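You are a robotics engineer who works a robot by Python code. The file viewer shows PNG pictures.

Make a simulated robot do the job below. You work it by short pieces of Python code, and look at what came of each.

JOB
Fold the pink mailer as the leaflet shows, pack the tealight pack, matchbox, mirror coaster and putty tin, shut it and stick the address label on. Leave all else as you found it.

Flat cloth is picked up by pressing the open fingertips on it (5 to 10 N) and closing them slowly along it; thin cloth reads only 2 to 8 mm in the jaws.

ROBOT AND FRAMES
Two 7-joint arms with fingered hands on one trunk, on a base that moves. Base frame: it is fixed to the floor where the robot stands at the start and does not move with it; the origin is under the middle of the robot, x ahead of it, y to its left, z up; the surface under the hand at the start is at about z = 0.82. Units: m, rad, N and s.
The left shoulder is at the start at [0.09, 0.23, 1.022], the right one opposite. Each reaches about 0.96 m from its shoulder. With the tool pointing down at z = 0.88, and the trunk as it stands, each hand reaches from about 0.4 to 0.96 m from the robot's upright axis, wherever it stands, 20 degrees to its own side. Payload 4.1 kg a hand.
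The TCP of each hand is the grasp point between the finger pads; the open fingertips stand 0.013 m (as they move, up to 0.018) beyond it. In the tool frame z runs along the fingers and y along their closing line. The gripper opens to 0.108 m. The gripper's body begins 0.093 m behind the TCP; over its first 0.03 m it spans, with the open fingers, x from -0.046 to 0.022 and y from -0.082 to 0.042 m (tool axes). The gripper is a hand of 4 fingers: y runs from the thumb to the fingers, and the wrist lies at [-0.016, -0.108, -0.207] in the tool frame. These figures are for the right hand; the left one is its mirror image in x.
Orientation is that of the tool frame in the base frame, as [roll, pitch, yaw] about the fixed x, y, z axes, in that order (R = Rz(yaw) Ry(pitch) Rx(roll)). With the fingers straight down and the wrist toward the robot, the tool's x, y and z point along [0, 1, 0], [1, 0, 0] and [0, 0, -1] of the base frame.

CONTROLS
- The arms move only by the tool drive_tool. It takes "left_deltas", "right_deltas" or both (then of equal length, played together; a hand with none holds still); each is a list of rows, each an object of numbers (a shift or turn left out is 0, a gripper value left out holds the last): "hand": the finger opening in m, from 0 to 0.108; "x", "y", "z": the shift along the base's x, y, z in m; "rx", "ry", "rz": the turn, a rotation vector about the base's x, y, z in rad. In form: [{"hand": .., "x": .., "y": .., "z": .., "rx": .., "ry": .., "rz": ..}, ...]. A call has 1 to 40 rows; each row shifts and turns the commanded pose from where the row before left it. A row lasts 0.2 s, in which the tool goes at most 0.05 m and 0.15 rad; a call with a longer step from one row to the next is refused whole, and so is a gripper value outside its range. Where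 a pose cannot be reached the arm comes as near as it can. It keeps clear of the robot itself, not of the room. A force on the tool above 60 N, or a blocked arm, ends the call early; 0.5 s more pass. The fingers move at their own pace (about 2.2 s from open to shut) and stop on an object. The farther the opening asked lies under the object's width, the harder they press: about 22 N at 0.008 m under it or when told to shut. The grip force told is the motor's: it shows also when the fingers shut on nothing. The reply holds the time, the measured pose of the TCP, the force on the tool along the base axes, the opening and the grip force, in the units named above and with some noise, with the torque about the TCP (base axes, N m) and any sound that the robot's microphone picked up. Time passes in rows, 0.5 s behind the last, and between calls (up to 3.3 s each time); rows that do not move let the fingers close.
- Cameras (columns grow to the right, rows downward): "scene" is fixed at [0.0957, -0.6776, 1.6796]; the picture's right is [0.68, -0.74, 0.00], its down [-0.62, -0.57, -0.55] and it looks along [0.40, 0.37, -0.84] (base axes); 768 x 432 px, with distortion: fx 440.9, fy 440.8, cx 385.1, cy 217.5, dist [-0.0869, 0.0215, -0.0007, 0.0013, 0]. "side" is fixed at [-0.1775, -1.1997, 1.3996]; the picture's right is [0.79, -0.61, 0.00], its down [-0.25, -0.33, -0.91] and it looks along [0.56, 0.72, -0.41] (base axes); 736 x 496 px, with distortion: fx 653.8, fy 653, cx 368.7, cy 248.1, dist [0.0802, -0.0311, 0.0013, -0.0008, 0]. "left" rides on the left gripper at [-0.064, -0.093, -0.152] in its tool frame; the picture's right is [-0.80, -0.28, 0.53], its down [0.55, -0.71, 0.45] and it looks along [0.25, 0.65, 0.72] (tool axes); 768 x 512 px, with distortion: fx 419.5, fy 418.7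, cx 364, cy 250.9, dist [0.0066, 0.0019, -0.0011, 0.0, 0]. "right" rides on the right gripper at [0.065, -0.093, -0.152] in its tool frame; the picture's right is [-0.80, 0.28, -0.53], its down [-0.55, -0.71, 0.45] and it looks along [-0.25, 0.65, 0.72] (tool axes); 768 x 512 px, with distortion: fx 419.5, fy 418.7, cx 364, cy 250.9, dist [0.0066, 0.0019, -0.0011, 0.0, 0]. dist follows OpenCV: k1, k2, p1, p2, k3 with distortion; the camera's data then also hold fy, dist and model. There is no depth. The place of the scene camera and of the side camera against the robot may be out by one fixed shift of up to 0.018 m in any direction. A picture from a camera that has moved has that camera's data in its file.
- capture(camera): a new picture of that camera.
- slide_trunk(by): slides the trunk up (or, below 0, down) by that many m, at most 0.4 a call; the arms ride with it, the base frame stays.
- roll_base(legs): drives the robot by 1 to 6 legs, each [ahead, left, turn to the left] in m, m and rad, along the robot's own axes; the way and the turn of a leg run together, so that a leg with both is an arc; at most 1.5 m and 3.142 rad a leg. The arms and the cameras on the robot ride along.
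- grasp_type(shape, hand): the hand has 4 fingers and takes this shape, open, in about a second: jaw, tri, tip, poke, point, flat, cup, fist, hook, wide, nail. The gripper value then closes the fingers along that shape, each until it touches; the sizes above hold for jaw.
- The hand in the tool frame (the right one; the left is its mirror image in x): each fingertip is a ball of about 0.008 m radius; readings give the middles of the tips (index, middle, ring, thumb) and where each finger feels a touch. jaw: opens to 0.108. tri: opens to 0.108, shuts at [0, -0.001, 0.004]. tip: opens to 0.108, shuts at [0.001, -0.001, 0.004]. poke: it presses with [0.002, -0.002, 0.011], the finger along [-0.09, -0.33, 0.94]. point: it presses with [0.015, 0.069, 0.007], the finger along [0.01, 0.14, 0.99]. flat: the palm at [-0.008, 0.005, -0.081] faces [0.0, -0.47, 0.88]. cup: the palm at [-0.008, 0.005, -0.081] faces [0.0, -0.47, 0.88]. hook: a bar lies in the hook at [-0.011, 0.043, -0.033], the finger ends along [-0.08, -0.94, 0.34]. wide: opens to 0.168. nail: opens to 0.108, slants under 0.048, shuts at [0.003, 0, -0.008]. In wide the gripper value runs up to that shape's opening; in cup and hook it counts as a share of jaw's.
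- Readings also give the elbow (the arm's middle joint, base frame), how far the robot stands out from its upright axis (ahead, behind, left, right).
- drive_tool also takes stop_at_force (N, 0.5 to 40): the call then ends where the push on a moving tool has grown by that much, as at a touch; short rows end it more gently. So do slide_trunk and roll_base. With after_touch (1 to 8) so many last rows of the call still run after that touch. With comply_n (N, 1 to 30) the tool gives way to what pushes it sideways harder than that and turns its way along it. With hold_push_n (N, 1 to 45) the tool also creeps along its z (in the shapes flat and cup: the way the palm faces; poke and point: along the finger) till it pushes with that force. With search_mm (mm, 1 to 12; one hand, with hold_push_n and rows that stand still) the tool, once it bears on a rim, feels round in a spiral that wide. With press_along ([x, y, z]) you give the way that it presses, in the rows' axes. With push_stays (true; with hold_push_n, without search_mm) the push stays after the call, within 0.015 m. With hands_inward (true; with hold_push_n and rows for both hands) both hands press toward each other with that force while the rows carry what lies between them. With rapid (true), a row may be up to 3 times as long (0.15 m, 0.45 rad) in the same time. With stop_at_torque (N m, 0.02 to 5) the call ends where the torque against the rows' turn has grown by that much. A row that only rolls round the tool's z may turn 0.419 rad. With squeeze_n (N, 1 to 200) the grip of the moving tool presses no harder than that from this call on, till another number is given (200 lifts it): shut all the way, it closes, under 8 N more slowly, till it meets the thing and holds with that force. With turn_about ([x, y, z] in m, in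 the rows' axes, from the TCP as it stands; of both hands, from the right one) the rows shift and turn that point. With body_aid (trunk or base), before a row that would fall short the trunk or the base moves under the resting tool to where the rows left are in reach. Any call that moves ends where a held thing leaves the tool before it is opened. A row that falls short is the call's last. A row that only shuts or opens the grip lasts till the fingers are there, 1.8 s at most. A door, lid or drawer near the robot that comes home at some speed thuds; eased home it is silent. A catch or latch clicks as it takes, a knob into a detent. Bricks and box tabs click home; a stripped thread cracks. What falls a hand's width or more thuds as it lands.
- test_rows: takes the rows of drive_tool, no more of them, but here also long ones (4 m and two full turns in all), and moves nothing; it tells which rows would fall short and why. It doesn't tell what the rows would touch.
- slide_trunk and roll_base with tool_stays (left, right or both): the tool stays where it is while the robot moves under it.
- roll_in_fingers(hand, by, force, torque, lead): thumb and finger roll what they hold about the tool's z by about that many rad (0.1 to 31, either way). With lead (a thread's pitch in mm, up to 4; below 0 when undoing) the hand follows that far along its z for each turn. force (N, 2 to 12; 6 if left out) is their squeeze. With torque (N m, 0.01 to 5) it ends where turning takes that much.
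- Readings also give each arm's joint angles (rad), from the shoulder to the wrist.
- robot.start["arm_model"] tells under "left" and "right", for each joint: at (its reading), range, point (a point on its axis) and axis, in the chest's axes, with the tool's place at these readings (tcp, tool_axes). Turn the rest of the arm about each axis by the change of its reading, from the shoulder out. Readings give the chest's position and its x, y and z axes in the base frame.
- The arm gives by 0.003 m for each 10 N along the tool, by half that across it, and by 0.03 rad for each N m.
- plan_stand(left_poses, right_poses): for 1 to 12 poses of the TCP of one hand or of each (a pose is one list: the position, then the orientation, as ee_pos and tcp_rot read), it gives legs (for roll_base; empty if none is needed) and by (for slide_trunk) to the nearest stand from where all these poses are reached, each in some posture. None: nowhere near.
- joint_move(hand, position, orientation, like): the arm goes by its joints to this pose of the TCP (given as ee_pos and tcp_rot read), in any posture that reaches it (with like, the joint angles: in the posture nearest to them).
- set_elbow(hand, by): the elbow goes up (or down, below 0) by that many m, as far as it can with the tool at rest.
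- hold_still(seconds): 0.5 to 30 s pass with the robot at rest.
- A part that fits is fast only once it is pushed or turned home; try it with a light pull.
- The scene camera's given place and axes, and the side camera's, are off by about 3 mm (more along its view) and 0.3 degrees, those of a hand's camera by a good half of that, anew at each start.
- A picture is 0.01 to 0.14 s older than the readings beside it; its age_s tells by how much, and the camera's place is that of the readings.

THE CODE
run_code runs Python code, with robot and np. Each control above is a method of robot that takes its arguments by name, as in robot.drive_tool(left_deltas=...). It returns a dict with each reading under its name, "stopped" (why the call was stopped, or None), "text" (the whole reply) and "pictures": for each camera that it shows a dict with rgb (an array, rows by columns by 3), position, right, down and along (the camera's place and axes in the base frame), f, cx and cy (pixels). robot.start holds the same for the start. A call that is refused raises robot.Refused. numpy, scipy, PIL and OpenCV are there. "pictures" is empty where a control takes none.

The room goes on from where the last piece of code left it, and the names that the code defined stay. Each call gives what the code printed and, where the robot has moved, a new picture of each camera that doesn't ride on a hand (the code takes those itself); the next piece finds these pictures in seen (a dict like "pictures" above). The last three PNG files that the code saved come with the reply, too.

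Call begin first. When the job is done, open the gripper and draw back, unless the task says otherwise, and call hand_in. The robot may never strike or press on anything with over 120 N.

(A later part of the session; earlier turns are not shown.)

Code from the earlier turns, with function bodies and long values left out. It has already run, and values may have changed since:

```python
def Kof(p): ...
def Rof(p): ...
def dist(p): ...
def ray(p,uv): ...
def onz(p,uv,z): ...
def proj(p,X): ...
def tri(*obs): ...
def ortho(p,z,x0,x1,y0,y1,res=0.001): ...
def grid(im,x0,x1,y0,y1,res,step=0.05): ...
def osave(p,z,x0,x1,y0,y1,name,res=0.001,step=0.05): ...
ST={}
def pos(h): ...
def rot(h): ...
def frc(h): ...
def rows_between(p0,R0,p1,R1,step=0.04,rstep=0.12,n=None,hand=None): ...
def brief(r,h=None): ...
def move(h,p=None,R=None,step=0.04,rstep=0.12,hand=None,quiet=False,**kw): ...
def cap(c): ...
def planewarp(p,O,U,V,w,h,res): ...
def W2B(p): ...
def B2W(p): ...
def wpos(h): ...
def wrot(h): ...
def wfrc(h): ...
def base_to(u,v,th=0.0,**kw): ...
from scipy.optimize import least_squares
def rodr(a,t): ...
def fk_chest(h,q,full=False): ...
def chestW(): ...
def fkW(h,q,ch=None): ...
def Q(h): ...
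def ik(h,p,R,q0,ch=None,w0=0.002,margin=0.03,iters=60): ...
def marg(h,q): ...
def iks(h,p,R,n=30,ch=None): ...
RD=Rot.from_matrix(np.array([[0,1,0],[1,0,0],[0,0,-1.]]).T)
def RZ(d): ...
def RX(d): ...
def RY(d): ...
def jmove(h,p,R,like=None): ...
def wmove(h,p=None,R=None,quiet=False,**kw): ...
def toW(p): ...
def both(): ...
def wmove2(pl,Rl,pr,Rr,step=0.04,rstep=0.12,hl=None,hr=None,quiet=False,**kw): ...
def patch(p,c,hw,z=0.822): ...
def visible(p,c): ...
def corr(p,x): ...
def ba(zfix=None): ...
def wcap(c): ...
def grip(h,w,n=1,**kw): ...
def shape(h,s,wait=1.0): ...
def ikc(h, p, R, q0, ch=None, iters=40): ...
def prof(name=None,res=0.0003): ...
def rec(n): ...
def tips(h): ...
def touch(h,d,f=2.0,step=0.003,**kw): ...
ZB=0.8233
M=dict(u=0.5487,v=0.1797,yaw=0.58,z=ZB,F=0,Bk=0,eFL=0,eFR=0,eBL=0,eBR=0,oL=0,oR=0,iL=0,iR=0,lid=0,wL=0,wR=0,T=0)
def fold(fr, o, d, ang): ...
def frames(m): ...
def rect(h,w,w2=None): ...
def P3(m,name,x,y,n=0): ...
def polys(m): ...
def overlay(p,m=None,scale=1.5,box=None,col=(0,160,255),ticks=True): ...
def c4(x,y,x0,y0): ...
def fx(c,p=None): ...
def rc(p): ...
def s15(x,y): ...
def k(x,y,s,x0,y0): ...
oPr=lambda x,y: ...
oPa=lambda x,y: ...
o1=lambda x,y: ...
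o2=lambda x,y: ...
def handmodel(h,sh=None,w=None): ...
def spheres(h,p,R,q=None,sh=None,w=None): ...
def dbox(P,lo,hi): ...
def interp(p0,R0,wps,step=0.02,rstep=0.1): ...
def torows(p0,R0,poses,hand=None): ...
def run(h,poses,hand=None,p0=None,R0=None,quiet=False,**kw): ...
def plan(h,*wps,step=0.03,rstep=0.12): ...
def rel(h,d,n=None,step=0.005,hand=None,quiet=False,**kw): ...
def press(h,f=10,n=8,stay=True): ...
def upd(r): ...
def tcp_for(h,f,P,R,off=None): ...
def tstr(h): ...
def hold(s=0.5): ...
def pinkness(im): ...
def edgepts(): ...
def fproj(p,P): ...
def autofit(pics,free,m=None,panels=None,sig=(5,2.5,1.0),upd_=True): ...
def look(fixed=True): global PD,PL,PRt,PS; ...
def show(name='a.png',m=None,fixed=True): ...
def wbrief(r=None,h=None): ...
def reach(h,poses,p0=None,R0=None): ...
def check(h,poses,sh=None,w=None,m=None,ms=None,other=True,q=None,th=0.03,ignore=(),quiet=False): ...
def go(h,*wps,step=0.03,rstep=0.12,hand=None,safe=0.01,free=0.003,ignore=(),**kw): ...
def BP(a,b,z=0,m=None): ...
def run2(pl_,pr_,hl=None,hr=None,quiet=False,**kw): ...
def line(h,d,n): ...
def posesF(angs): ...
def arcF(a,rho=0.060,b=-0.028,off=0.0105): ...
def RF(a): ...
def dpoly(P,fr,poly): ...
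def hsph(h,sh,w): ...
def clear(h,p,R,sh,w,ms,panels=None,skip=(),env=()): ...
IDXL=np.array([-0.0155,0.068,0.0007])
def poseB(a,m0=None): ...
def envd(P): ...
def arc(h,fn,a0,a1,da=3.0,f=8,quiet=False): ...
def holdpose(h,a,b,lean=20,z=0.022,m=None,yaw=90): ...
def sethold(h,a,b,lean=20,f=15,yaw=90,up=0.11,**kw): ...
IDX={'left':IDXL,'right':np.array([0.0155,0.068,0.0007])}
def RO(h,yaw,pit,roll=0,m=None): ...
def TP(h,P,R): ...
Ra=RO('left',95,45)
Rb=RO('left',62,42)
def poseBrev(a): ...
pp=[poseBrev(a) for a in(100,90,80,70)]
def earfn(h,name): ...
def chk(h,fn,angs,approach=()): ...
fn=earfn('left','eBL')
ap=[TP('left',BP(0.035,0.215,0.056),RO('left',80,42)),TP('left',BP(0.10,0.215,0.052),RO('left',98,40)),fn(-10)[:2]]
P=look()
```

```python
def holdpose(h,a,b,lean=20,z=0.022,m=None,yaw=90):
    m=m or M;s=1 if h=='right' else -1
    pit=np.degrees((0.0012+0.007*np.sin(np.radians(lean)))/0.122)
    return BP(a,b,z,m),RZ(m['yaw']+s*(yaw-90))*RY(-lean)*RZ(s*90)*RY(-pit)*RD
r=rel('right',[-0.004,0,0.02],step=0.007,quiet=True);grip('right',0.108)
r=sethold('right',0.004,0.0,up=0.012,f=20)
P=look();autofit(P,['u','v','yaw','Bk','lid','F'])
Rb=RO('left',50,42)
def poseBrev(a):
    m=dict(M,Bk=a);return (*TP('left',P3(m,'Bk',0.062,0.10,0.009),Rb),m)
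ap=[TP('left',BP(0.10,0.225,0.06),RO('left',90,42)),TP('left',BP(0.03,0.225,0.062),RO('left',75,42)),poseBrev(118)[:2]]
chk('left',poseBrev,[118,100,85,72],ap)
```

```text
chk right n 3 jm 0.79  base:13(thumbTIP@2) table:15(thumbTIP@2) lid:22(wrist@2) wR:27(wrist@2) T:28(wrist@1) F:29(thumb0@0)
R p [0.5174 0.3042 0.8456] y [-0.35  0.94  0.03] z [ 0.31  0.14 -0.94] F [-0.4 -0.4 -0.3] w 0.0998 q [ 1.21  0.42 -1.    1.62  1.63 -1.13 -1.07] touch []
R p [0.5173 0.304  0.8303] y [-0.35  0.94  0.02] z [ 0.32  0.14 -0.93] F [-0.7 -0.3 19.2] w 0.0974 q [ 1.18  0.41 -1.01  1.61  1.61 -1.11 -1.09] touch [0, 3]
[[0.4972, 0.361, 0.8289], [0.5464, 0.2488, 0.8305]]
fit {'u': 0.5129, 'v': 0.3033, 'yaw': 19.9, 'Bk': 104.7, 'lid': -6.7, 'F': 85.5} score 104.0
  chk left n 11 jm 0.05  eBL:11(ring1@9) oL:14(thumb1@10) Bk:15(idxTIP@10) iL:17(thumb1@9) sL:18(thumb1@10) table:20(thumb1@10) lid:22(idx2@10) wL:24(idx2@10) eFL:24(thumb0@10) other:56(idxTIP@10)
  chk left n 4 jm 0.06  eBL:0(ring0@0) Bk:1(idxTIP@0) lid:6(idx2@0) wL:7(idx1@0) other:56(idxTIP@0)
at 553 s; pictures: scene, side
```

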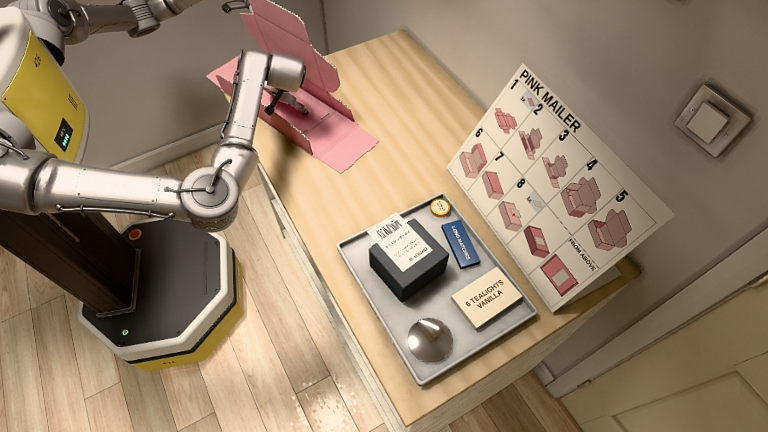

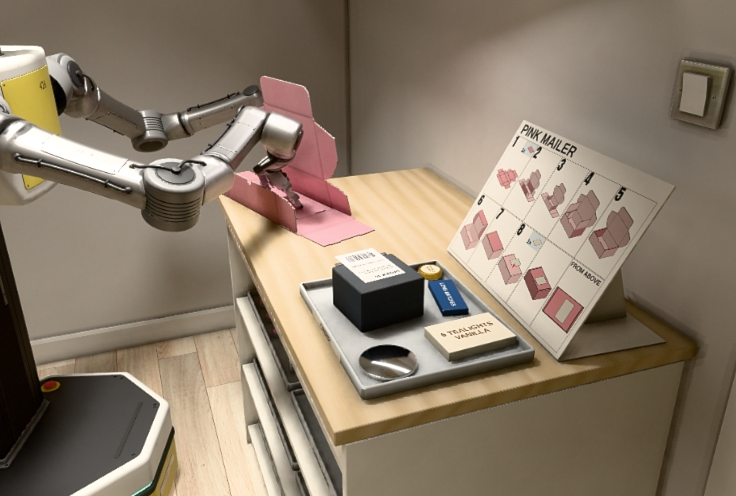

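```python
class Stop(Exception): pass
def arc(h,fn,a0,a1,da=3.0,f=5,quiet=False):
    n=max(1,int(np.ceil(abs(a1-a0)/da)));pp=[fn(a) for a in np.linspace(a0,a1,n+1)[1:]]
    ps=interp(wpos(h),wrot(h),[x[:2] for x in pp],step=0.012,rstep=0.1)
    if np.linalg.norm(fn(a0)[0]-wpos(h))>0.015: raise Stop('not at the arc start')
    r=run(h,ps,quiet=True,**({'stop_at_force':f} if f else {}));t=r['text'];hold(0.6);o='left' if h=='right' else 'right'
    if not quiet: print(a1,tips(h)[0],'F',wfrc(h).round(1),'other',wfrc(o).round(1),wpos(o),ST[h+'_touch'],(r['stopped'] or '')[:60],[l for l in t.split('\n') if 'short' in l or 'sound' in l.lower()])
    if r['stopped']: raise Stop(r['stopped'])
    return r
Rb=RO('left',72,40)
def poseBrev(a):
    m=dict(M,Bk=a);return (*TP('left',P3(m,'Bk',0.058,0.148,0.009),Rb),m)
ap=[TP('left',BP(0.10,0.225,0.06),RO('left',90,42)),TP('left',BP(0.03,0.225,0.06),RO('left',75,42)),poseBrev(116)[:2]]
if chk('left',poseBrev,[116,100,85,72],ap):
    r=go('left',*ap)
    r=arc('left',poseBrev,116,72,da=2.5)
    M['Bk']=76;P=look();autofit(P,['Bk','lid']);autofit(P,['Bk','lid','eBL'])
    r=arc('left',poseBrev,72,106,da=2,f=None)
    M['Bk']=88;P=look();autofit(P,['Bk','lid']);autofit(P,['Bk','lid','eBL']);show()
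```

```text
chk left n 9 jm 0.17  eBL:9(mid1@8) iL:16(thumb1@8) sL:21(thumb2@8) oL:23(thumb2@8) Bk:30(idxTIP@8)
  chk left n 4 jm 0.17  eBL:-1(idx1@0)
  chk left n 9 jm 0.17  eBL:9(mid1@8) iL:16(thumb1@8) sL:21(thumb2@8) oL:23(thumb2@8) Bk:30(idxTIP@8)
L p [0.4844 0.5068 0.8287] y [ 0.47 -0.6   0.64] z [ 0.4  -0.51 -0.76] F [-0.2  0.8  0.2] w 0.1036 q [-0.26  0.9   0.01  2.35  1.09 -0.48 -0.18] touch []
72 [0.5424 0.4755 0.8825] F [-1.  -0.   0.2] other [ 0.   0.9 21.7] [0.5173 0.3043 0.8308] [[-0.0094, 0.0732, 0.005], None, None, None]  []
fit {'Bk': 81.1, 'lid': -8.5} score 100.9
fit {'Bk': 81.1, 'lid': -8.5, 'eBL': 20.4} score 101.0
106 [0.5144 0.4607 0.8789] F [0.5 0.6 0.2] other [ 0.   0.9 21. ] [0.5173 0.3043 0.8308] None  []
fit {'Bk': 89.3, 'lid': -8.0} score 92.2
fit {'Bk': 89.3, 'lid': -8.1, 'eBL': 26.0} score 92.2
at 568 s; pictures: scene, side, a.png
```

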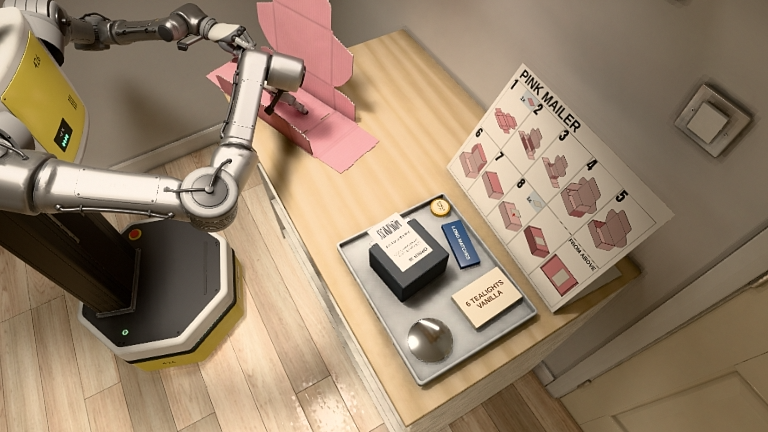

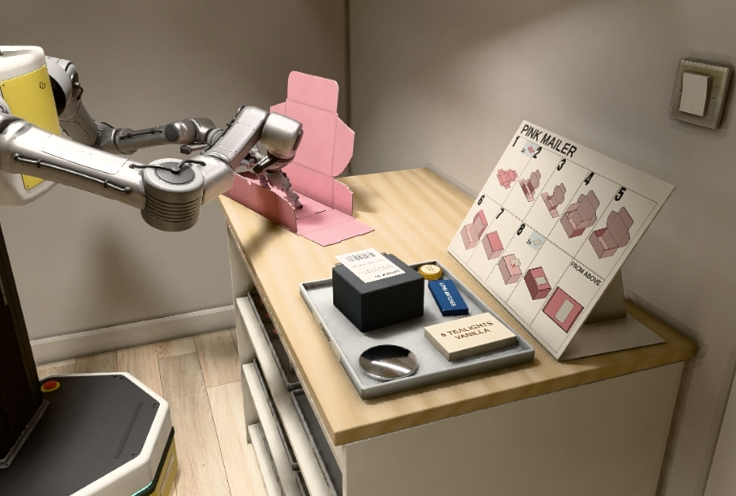

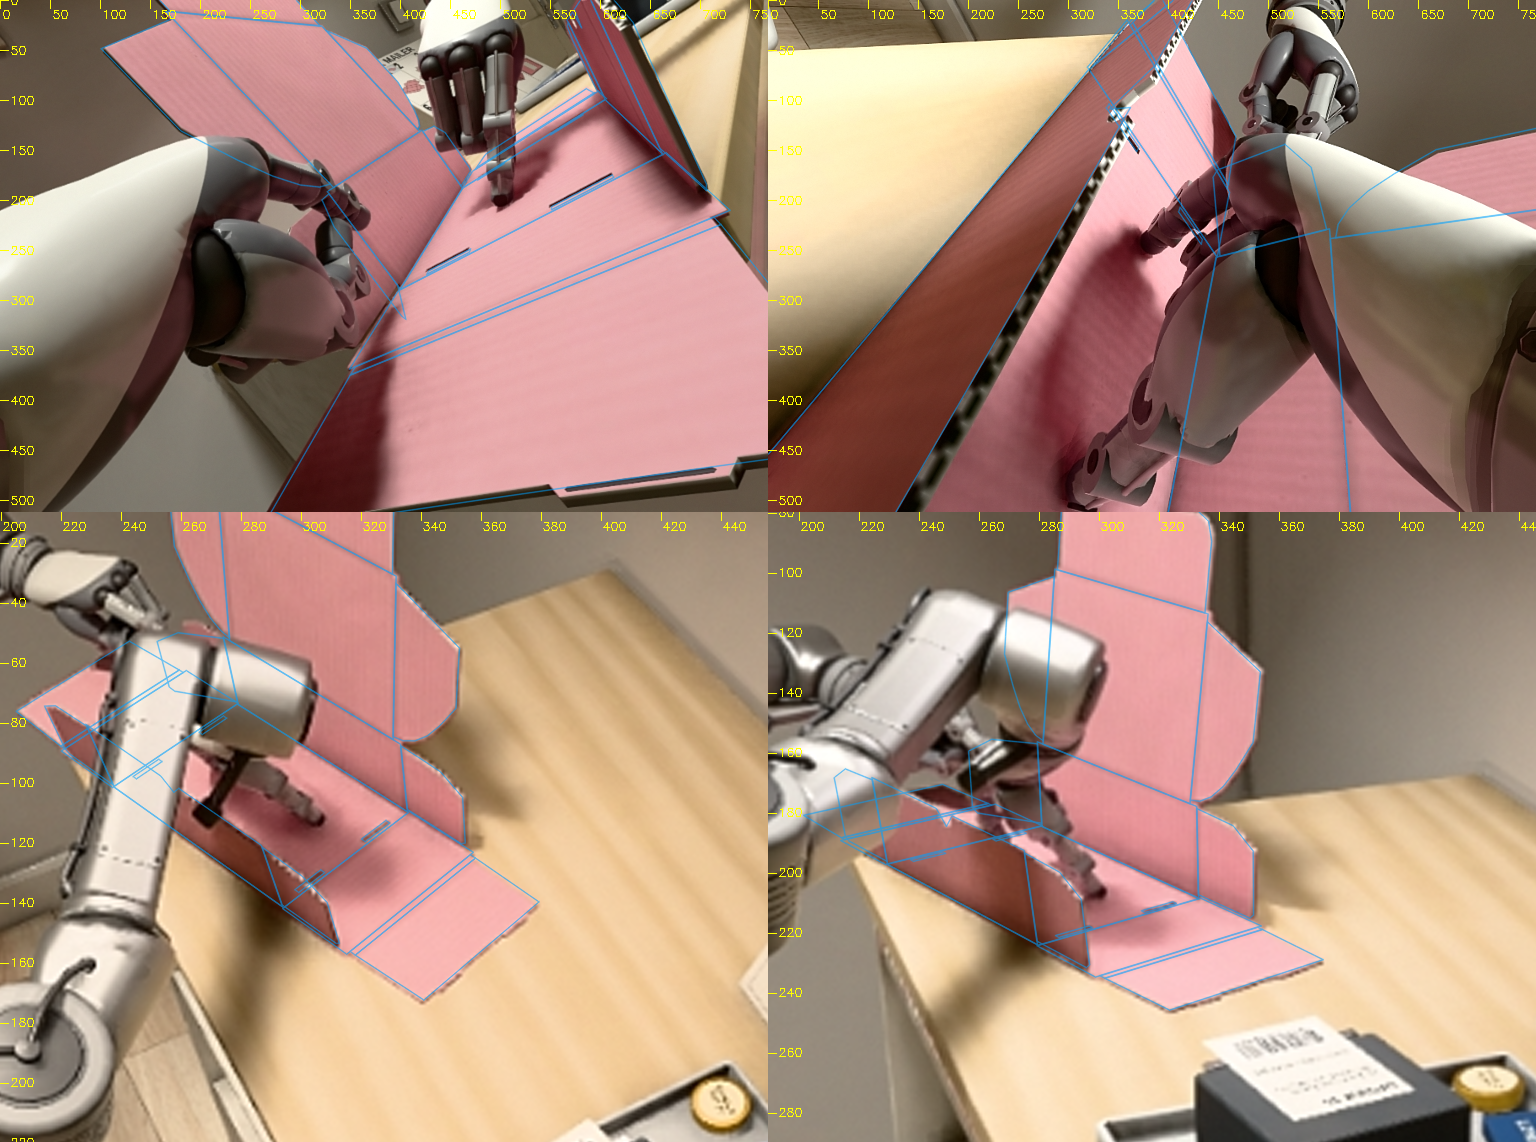

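```python
M['eBL']=0
def earfn(h,name,y=0.015,x=0.056):
    back=name[1]=='B'
    def fn(e):
        m=dict(M);m[name]=e
        yaw=np.interp(e,[0,60,120],[100,92,84] if back else [62,75,90])
        R=RO(h,yaw,16)
        P=P3(m,name,x,y,-0.011);P[2]=ZB+y
        return (*TP(h,P,R),dict(m,**{name:max(e,M[name])}))
    return fn
fn=earfn('left','eBL')
ap=[TP('left',BP(0.04,0.225,0.058),RO('left',80,35)),TP('left',BP(0.105,0.225,0.035),RO('left',100,16)),fn(-12)[:2]]
if chk('left',fn,np.arange(-12,126,9),ap):
    r=go('left',*ap)
    r=arc('left',fn,-12,35,da=4,f=3.5)
    M['eBL']=30;P=look();autofit(P,['Bk','lid'],panels=['lid','T','wR','wL','eBR']);show()
```

```text
chk left n 11 jm 0.20  eBL:12(idxTIP@10) oL:18(idxTIP@10) iL:26(thumb1@0) sL:28(idxTIP@9)
  chk left n 16 jm 0.21  eBL:0(idxTIP@15) base:7(idxTIP@13) oL:7(idxTIP@3) table:10(idxTIP@9) other:29(idxTIP@15)
  chk left n 11 jm 0.20  eBL:12(idxTIP@10) oL:18(idxTIP@10) iL:26(thumb1@0) sL:28(idxTIP@9)
L p [0.5511 0.5626 0.8198] y [ 0.17 -0.95  0.28] z [ 0.05 -0.27 -0.96] F [ 0.1 -0.2 -0.1] w 0.0002 q [ 0.23  1.22 -0.15  1.87  1.9  -1.04 -0.81] touch []
35 [0.5086 0.4816 0.8376] F [ 1.   1.9 -0.2] other [-1.4 -1.6 21.8] [0.5171 0.3055 0.8315] [[-0.0201, 0.0733, 0.0059], None, None, None]  []
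fit {'Bk': 96.6, 'lid': -9.9} score 34.4
at 577 s; pictures: scene, side, a.png
```

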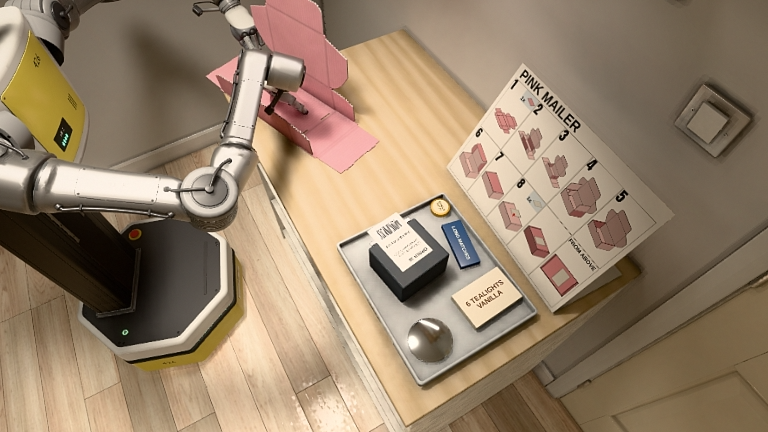

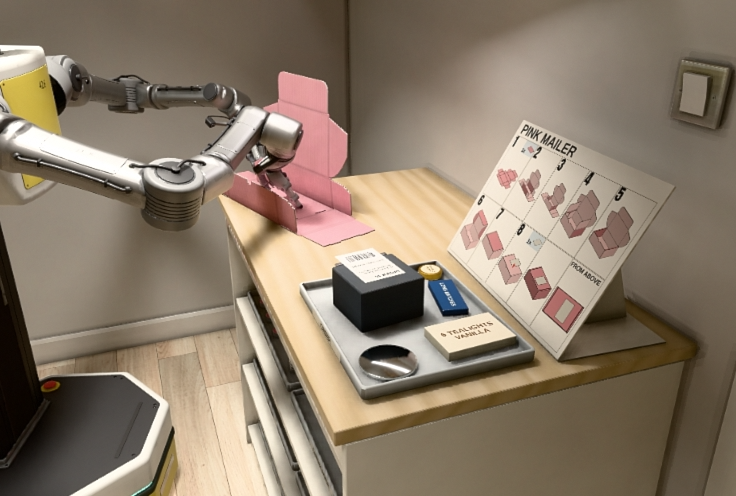

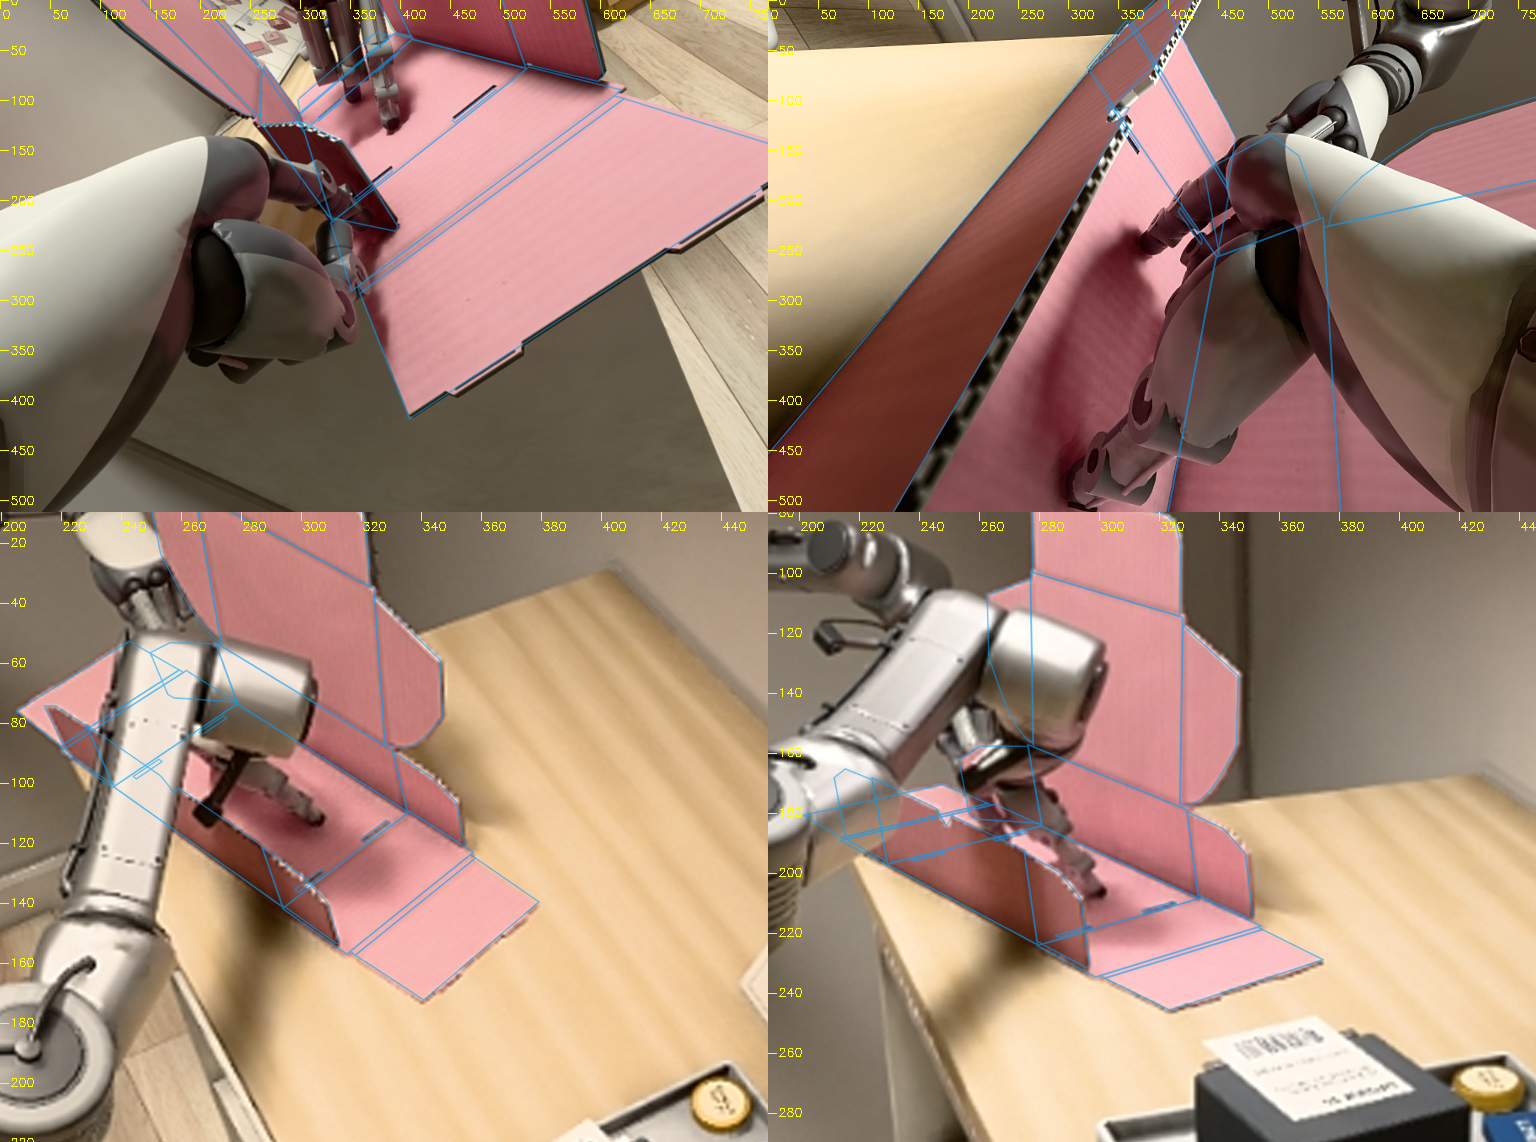

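```python
M['Bk']=90;M['eBL']=0
r=arc('left',fn,35,80,da=4,f=4)
r=arc('left',fn,80,121,da=4,f=4)
M['eBL']=116;P=look();autofit(P,['Bk','lid'],panels=['lid','T','wR','wL','eBR']);show('b.png',fixed=False)
e_=M['Bk'];M['Bk']=90
r=arc('left',fn,121,62,da=4,f=None)
M['eBL']=88;P=look();autofit(P,['Bk','lid'],panels=['lid','T','wR','wL','eBR']);show()
```

```text
80 [0.4885 0.4386 0.8394] F [ 0.2  1.4 -0.3] other [-1.1 -0.2 20.5] [0.5171 0.3056 0.8315] [[-0.0198, 0.0754, 0.0049], None, None, None]  []
121 [0.503  0.4032 0.8378] F [-0.5  0.4  0.5] other [-1.3 -0.7 20.6] [0.5169 0.3055 0.8315] [[-0.0111, 0.0752, 0.006], None, None, None]  []
fit {'Bk': 94.0, 'lid': -9.0} score 33.2
62 [0.4899 0.4574 0.8387] F [ 0.7 -0.3  0.8] other [-1.2 -0.6 21. ] [0.5169 0.3055 0.8315] None  []
fit {'Bk': 96.2, 'lid': -11.5} score 31.8
at 592 s; pictures: scene, side, b.png, a.png
```

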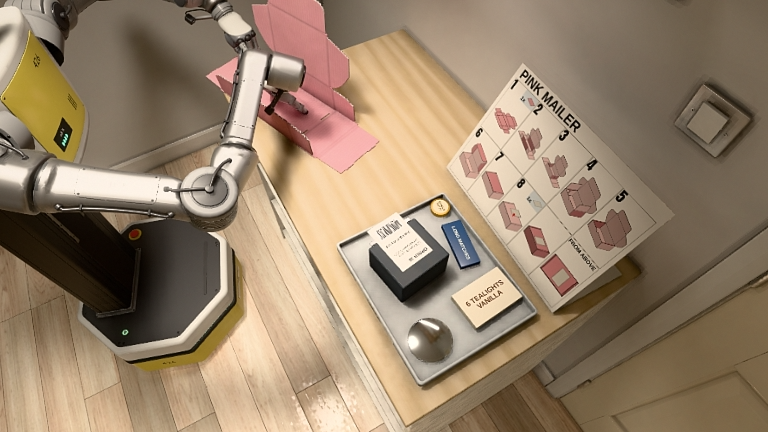

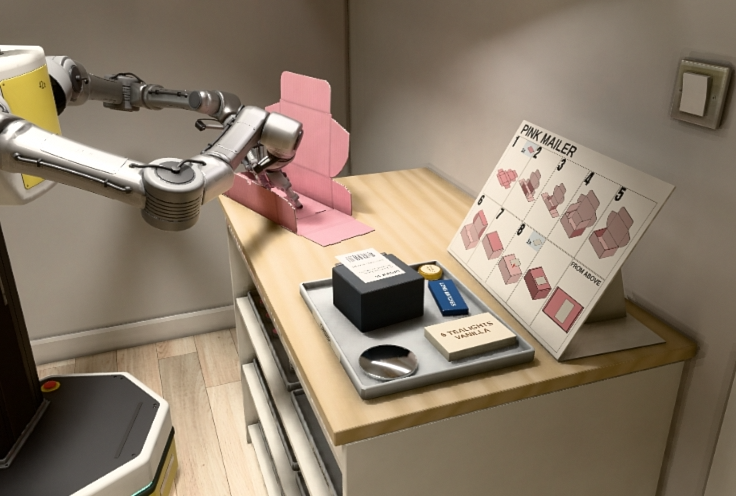

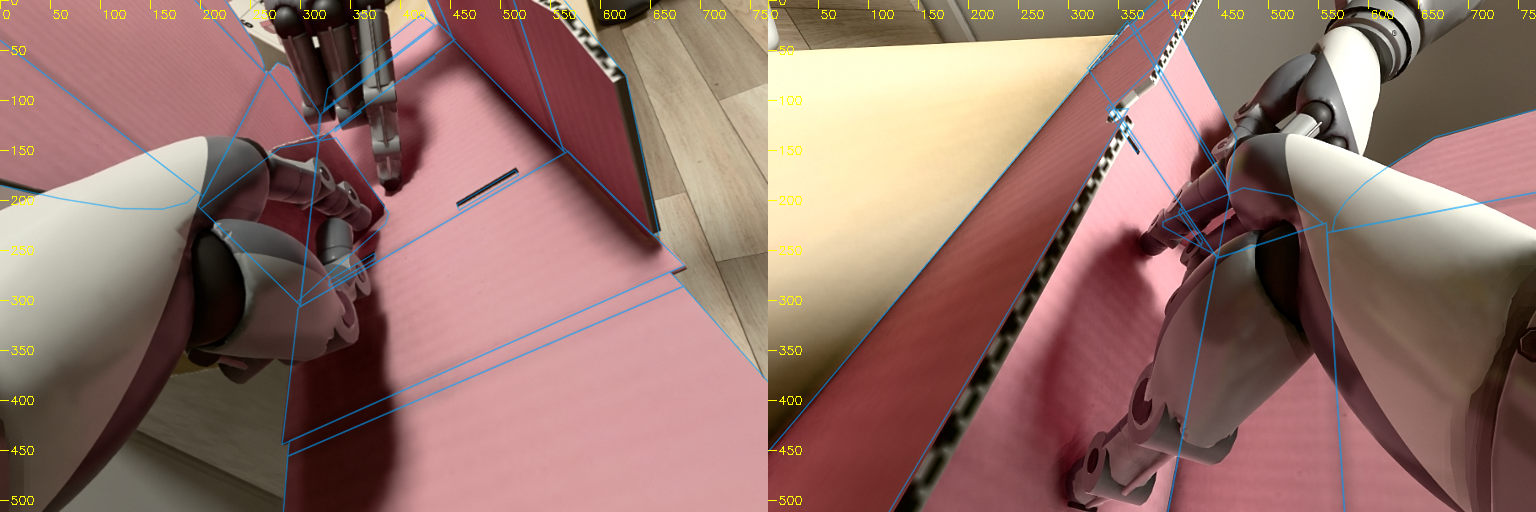

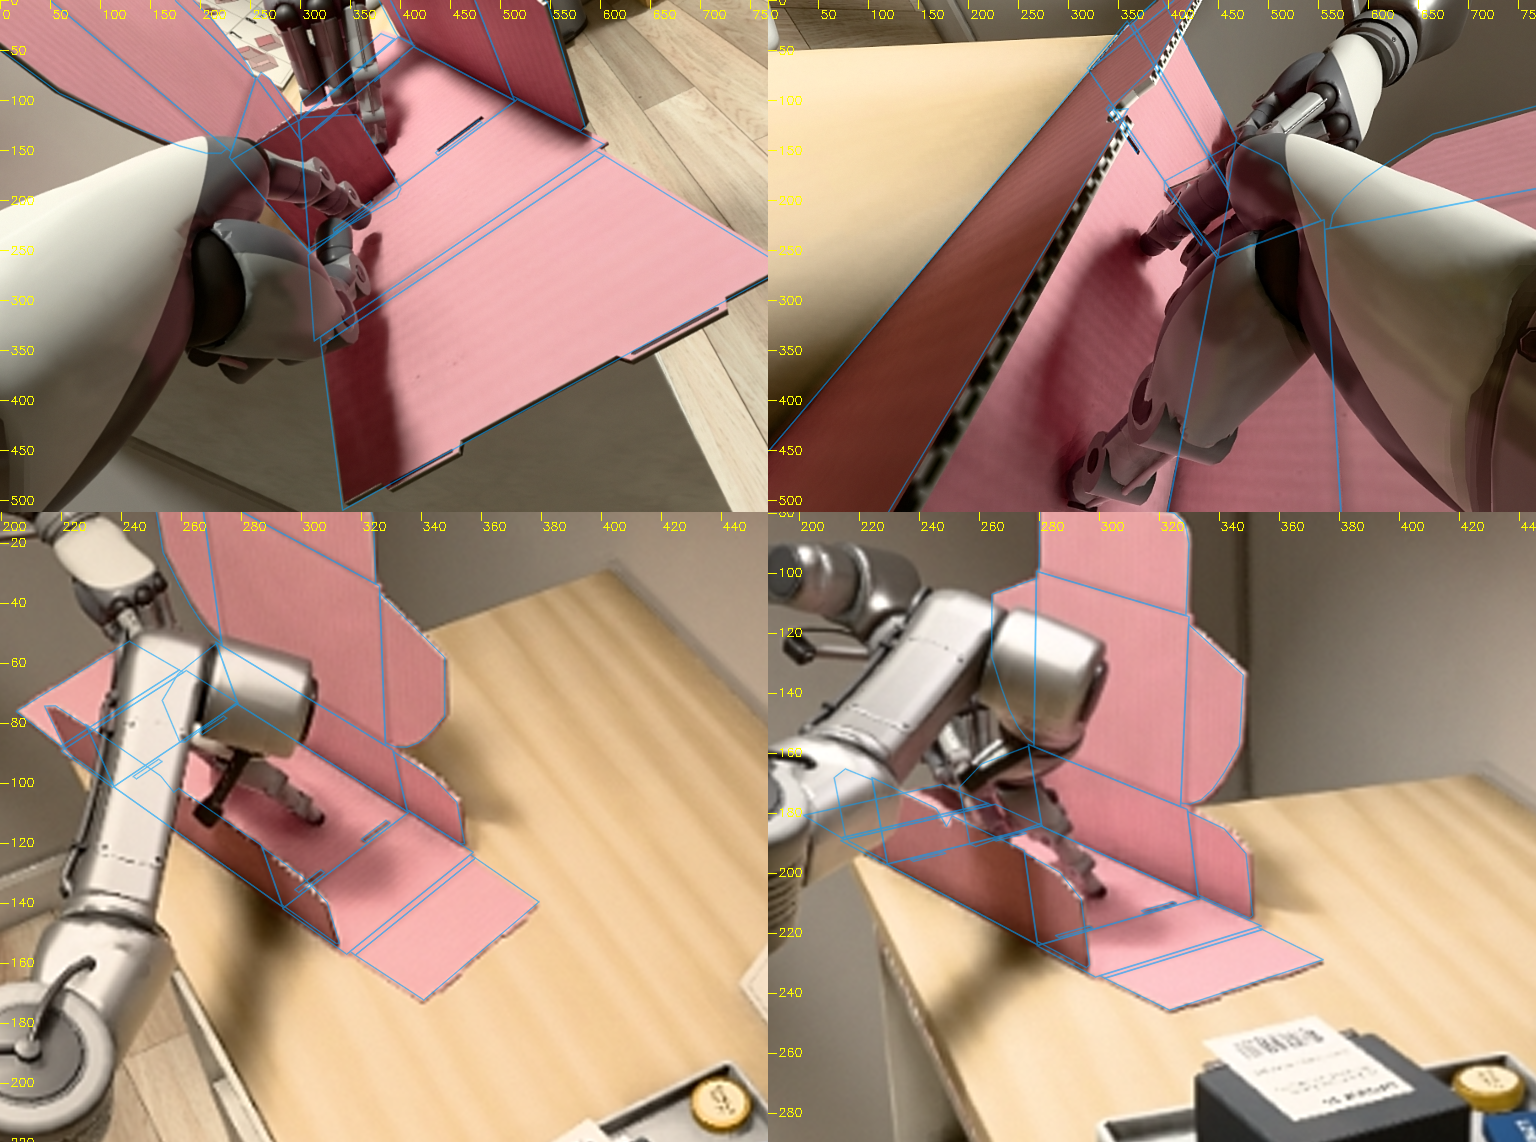

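```python
M['Bk']=93;M['lid']=-8;M['eBL']=92
r=go('left',TP('left',BP(0.02,0.20,0.05),RO('left',88,16)),TP('left',BP(0.0,0.20,0.16),RO('left',90,0)))
r=rel('right',wrot('right').apply([0,0,-0.03]),step=0.01,quiet=True)
r=go('right',(wpos('right')+wrot('right').apply([0,0,-0.085]),None))
r=go('right',([0.44,0.22,0.97],RZ(60)*RY(-3)*RD))
shape('right','jaw',0);grip('right',0.04);hold(0.5)
P=look();autofit(P,['u','v','yaw','Bk','lid','F']);show()
```

```text
chk left n 8 jm 0.15  oL:19(idxTIP@0) iL:26(thumb2@0) table:27(idxTIP@0)
L p [0.4369 0.5609 0.9859] y [ 0.34 -0.94  0.  ] z [ 0.01  0.   -1.  ] F [ 0.4  0.8 -0.5] w 0.1037 q [-0.08  1.74  0.29  2.35  1.93 -0.96 -0.16] touch []
  chk right n 3 jm 0.71  
R p [0.4822 0.289  0.929 ] y [-0.35  0.94  0.02] z [ 0.32  0.14 -0.94] F [ 0.  -1.8  0.7] w 0.105 q [ 1.25  0.52 -0.92  1.8   1.68 -1.2  -0.93] touch []
  chk right n 8 jm 0.43  
R p [0.4388 0.218  0.9704] y [0.51 0.86 0.06] z [ 0.03  0.05 -1.  ] F [-0.3 -1.1  0. ] w 0.105 q [ 1.23  0.76 -0.9   2.1   1.42 -1.16  0.2 ] touch []
fit {'u': 0.5119, 'v': 0.301, 'yaw': 19.6, 'Bk': 92.2, 'lid': -5.7, 'F': 87.0} score 169.4
at 603 s; pictures: scene, side, a.png
```

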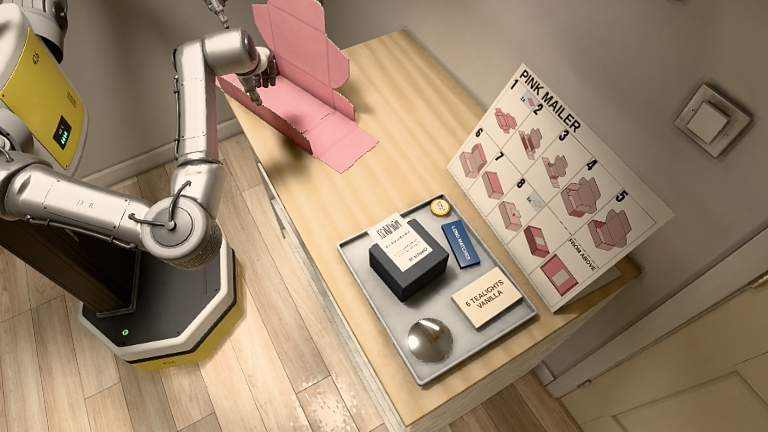

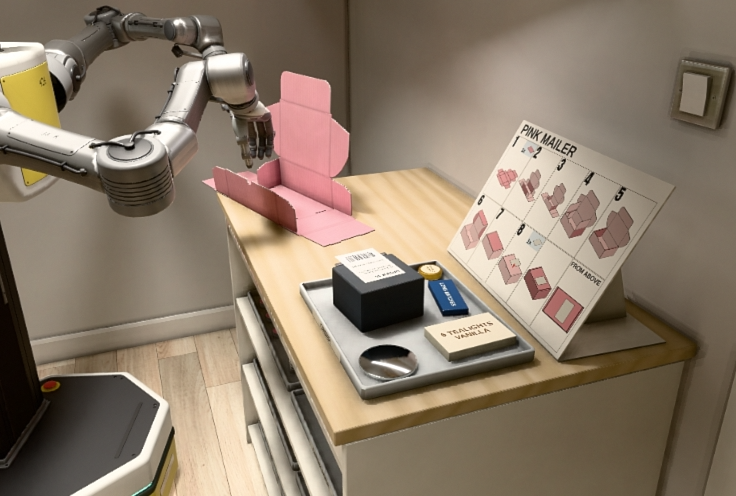

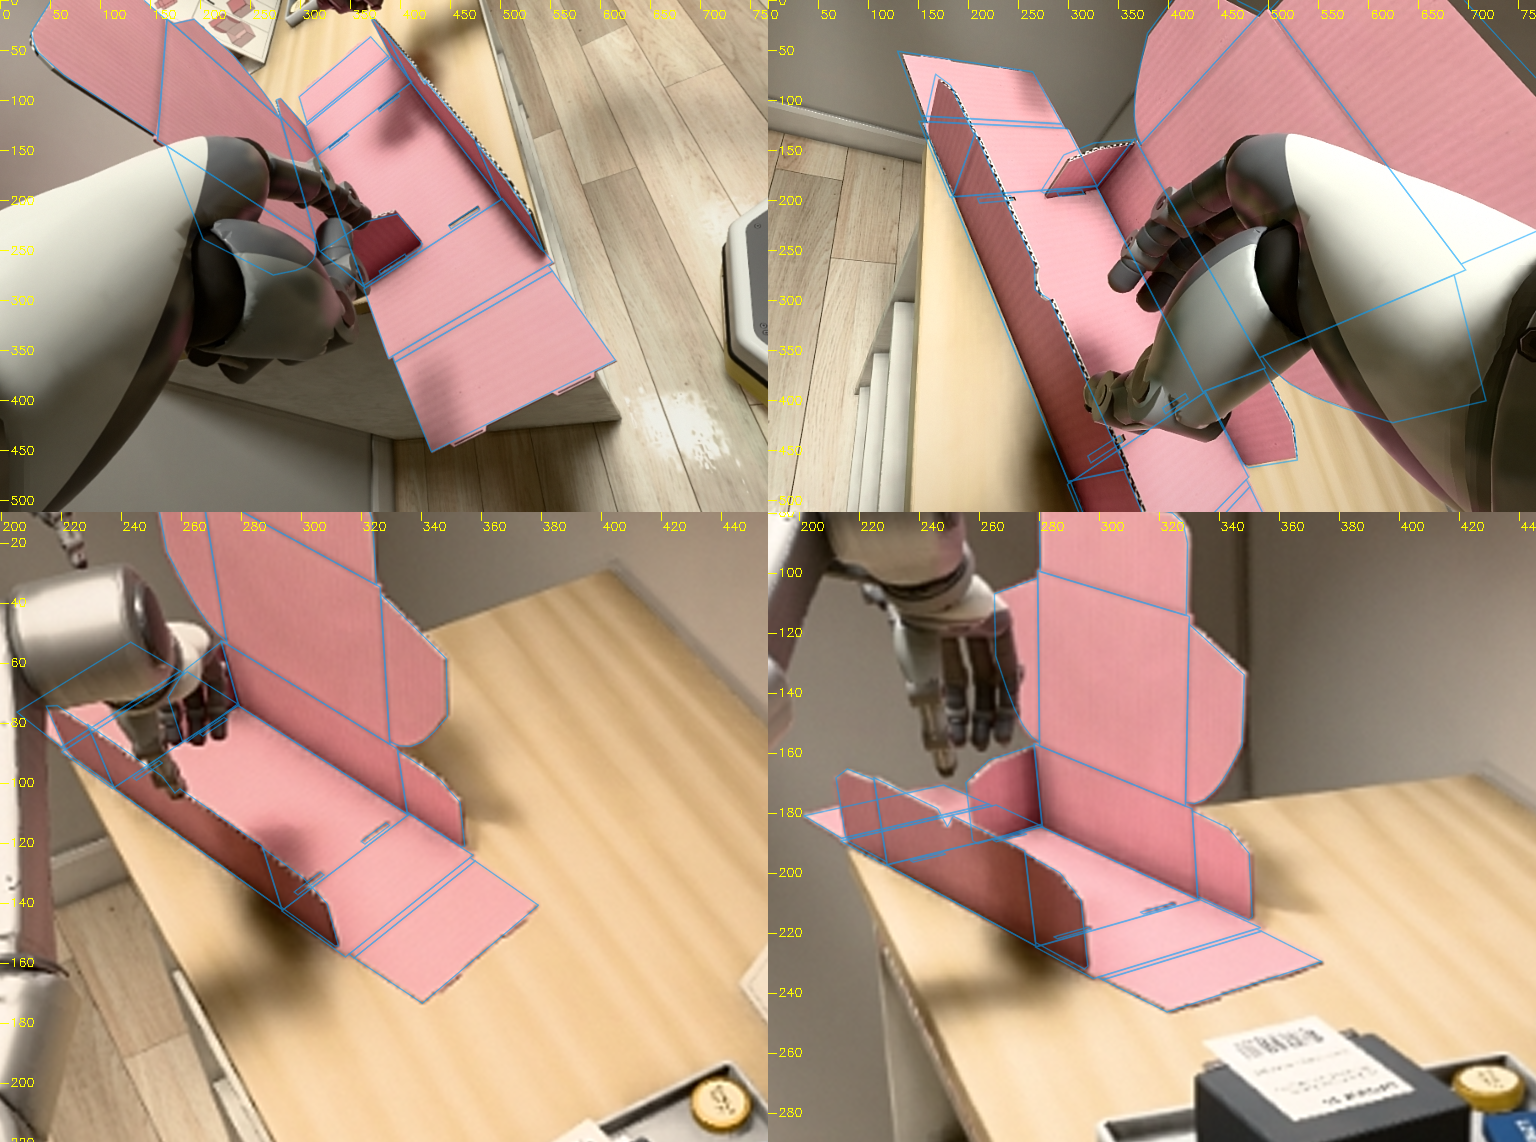

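```python
def ptfit(obs,free,m=None,upd_=True):
    m=dict(m or M);sc={'u':0.002,'v':0.002,'z':0.002};S=np.array([sc.get(k_,2.0) for k_ in free]);x0=np.array([m[k_] for k_ in free],float)
    def f(x):
        mm=dict(m);mm.update(zip(free,x0+x*S))
        return np.r_[np.concatenate([fproj(p,P3(mm,*pt)[None])[0]-uv for p,pt,uv in obs]),x*0.02]
    s=least_squares(f,np.zeros(len(free)));m.update(zip(free,[float(v) for v in x0+s.x*S]));print('ptfit',{k_:round(m[k_],4 if k_ in'uvz' else 1) for k_ in free},'res',s.fun[:-len(free)].round(1))
    if upd_:M.update(m)
ptfit([(PRt,('eBL',0.072,0.007),(277,194)),(PRt,('eBL',0.072,0.06),(300,161))],['eBL'])
R1=RZ(M['yaw'])*RY(-3)*RD
g=P3(M,'F',0.060,-0.032,-0.0013)
r=go('right',(g+[0,0,0.06],R1),(g,R1))
r=grip('right',0.0,squeeze_n=18);hold(0.5)
def boxpath(h,m1,n):
    p0,R0=wpos(h),wrot(h);c0=np.array([M['u'],M['v'],0]);c1=np.array([m1[0],m1[1],0]);out=[]
    for t in np.arange(1,n+1)/n:
        Rz=RZ((m1[2]-M['yaw'])*t);out.append((c0+(c1-c0)*t+Rz.apply(p0-c0),Rz*R0))
    return out
ps=boxpath('right',(0.503,0.303,-24),30)
if reach('right',ps):
    r=run('right',ps,stop_at_force=6);M.update(u=0.503,v=0.303,yaw=-21)
    P=look();autofit(P,['u','v','yaw'],sig=(12,6,3,1));autofit(P,['u','v','yaw','Bk','lid','F']);show()
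```

```text
ptfit {'eBL': 97.1} res [-1.4  2.2 -1.2 -0.5]
  chk right n 8 jm 0.30  F:18(idx2@7)
R p [0.4453 0.2437 0.8815] y [0.94 0.34 0.05] z [ 0.04  0.02 -1.  ] F [-0.6  1.1  0.1] w 0.0393 q [ 1.11  0.6  -1.14  2.18  0.68 -1.4   1.08] touch []
R p [0.4146 0.3075 0.8836] y [ 0.91 -0.4   0.05] z [ 0.04 -0.02 -1.  ] F [-0.4  0.6  0.6] w 0.0003 q [ 1.48  0.34 -1.45  2.15  0.84 -1.87  2.15] touch [0, 1, 2, 3]
fit {'u': 0.502, 'v': 0.299, 'yaw': -28.9} score 69.3
fit {'u': 0.5012, 'v': 0.2995, 'yaw': -29.1, 'Bk': 90.6, 'lid': -4.6, 'F': 86.2} score 75.5
at 615 s; pictures: scene, side, a.png
```

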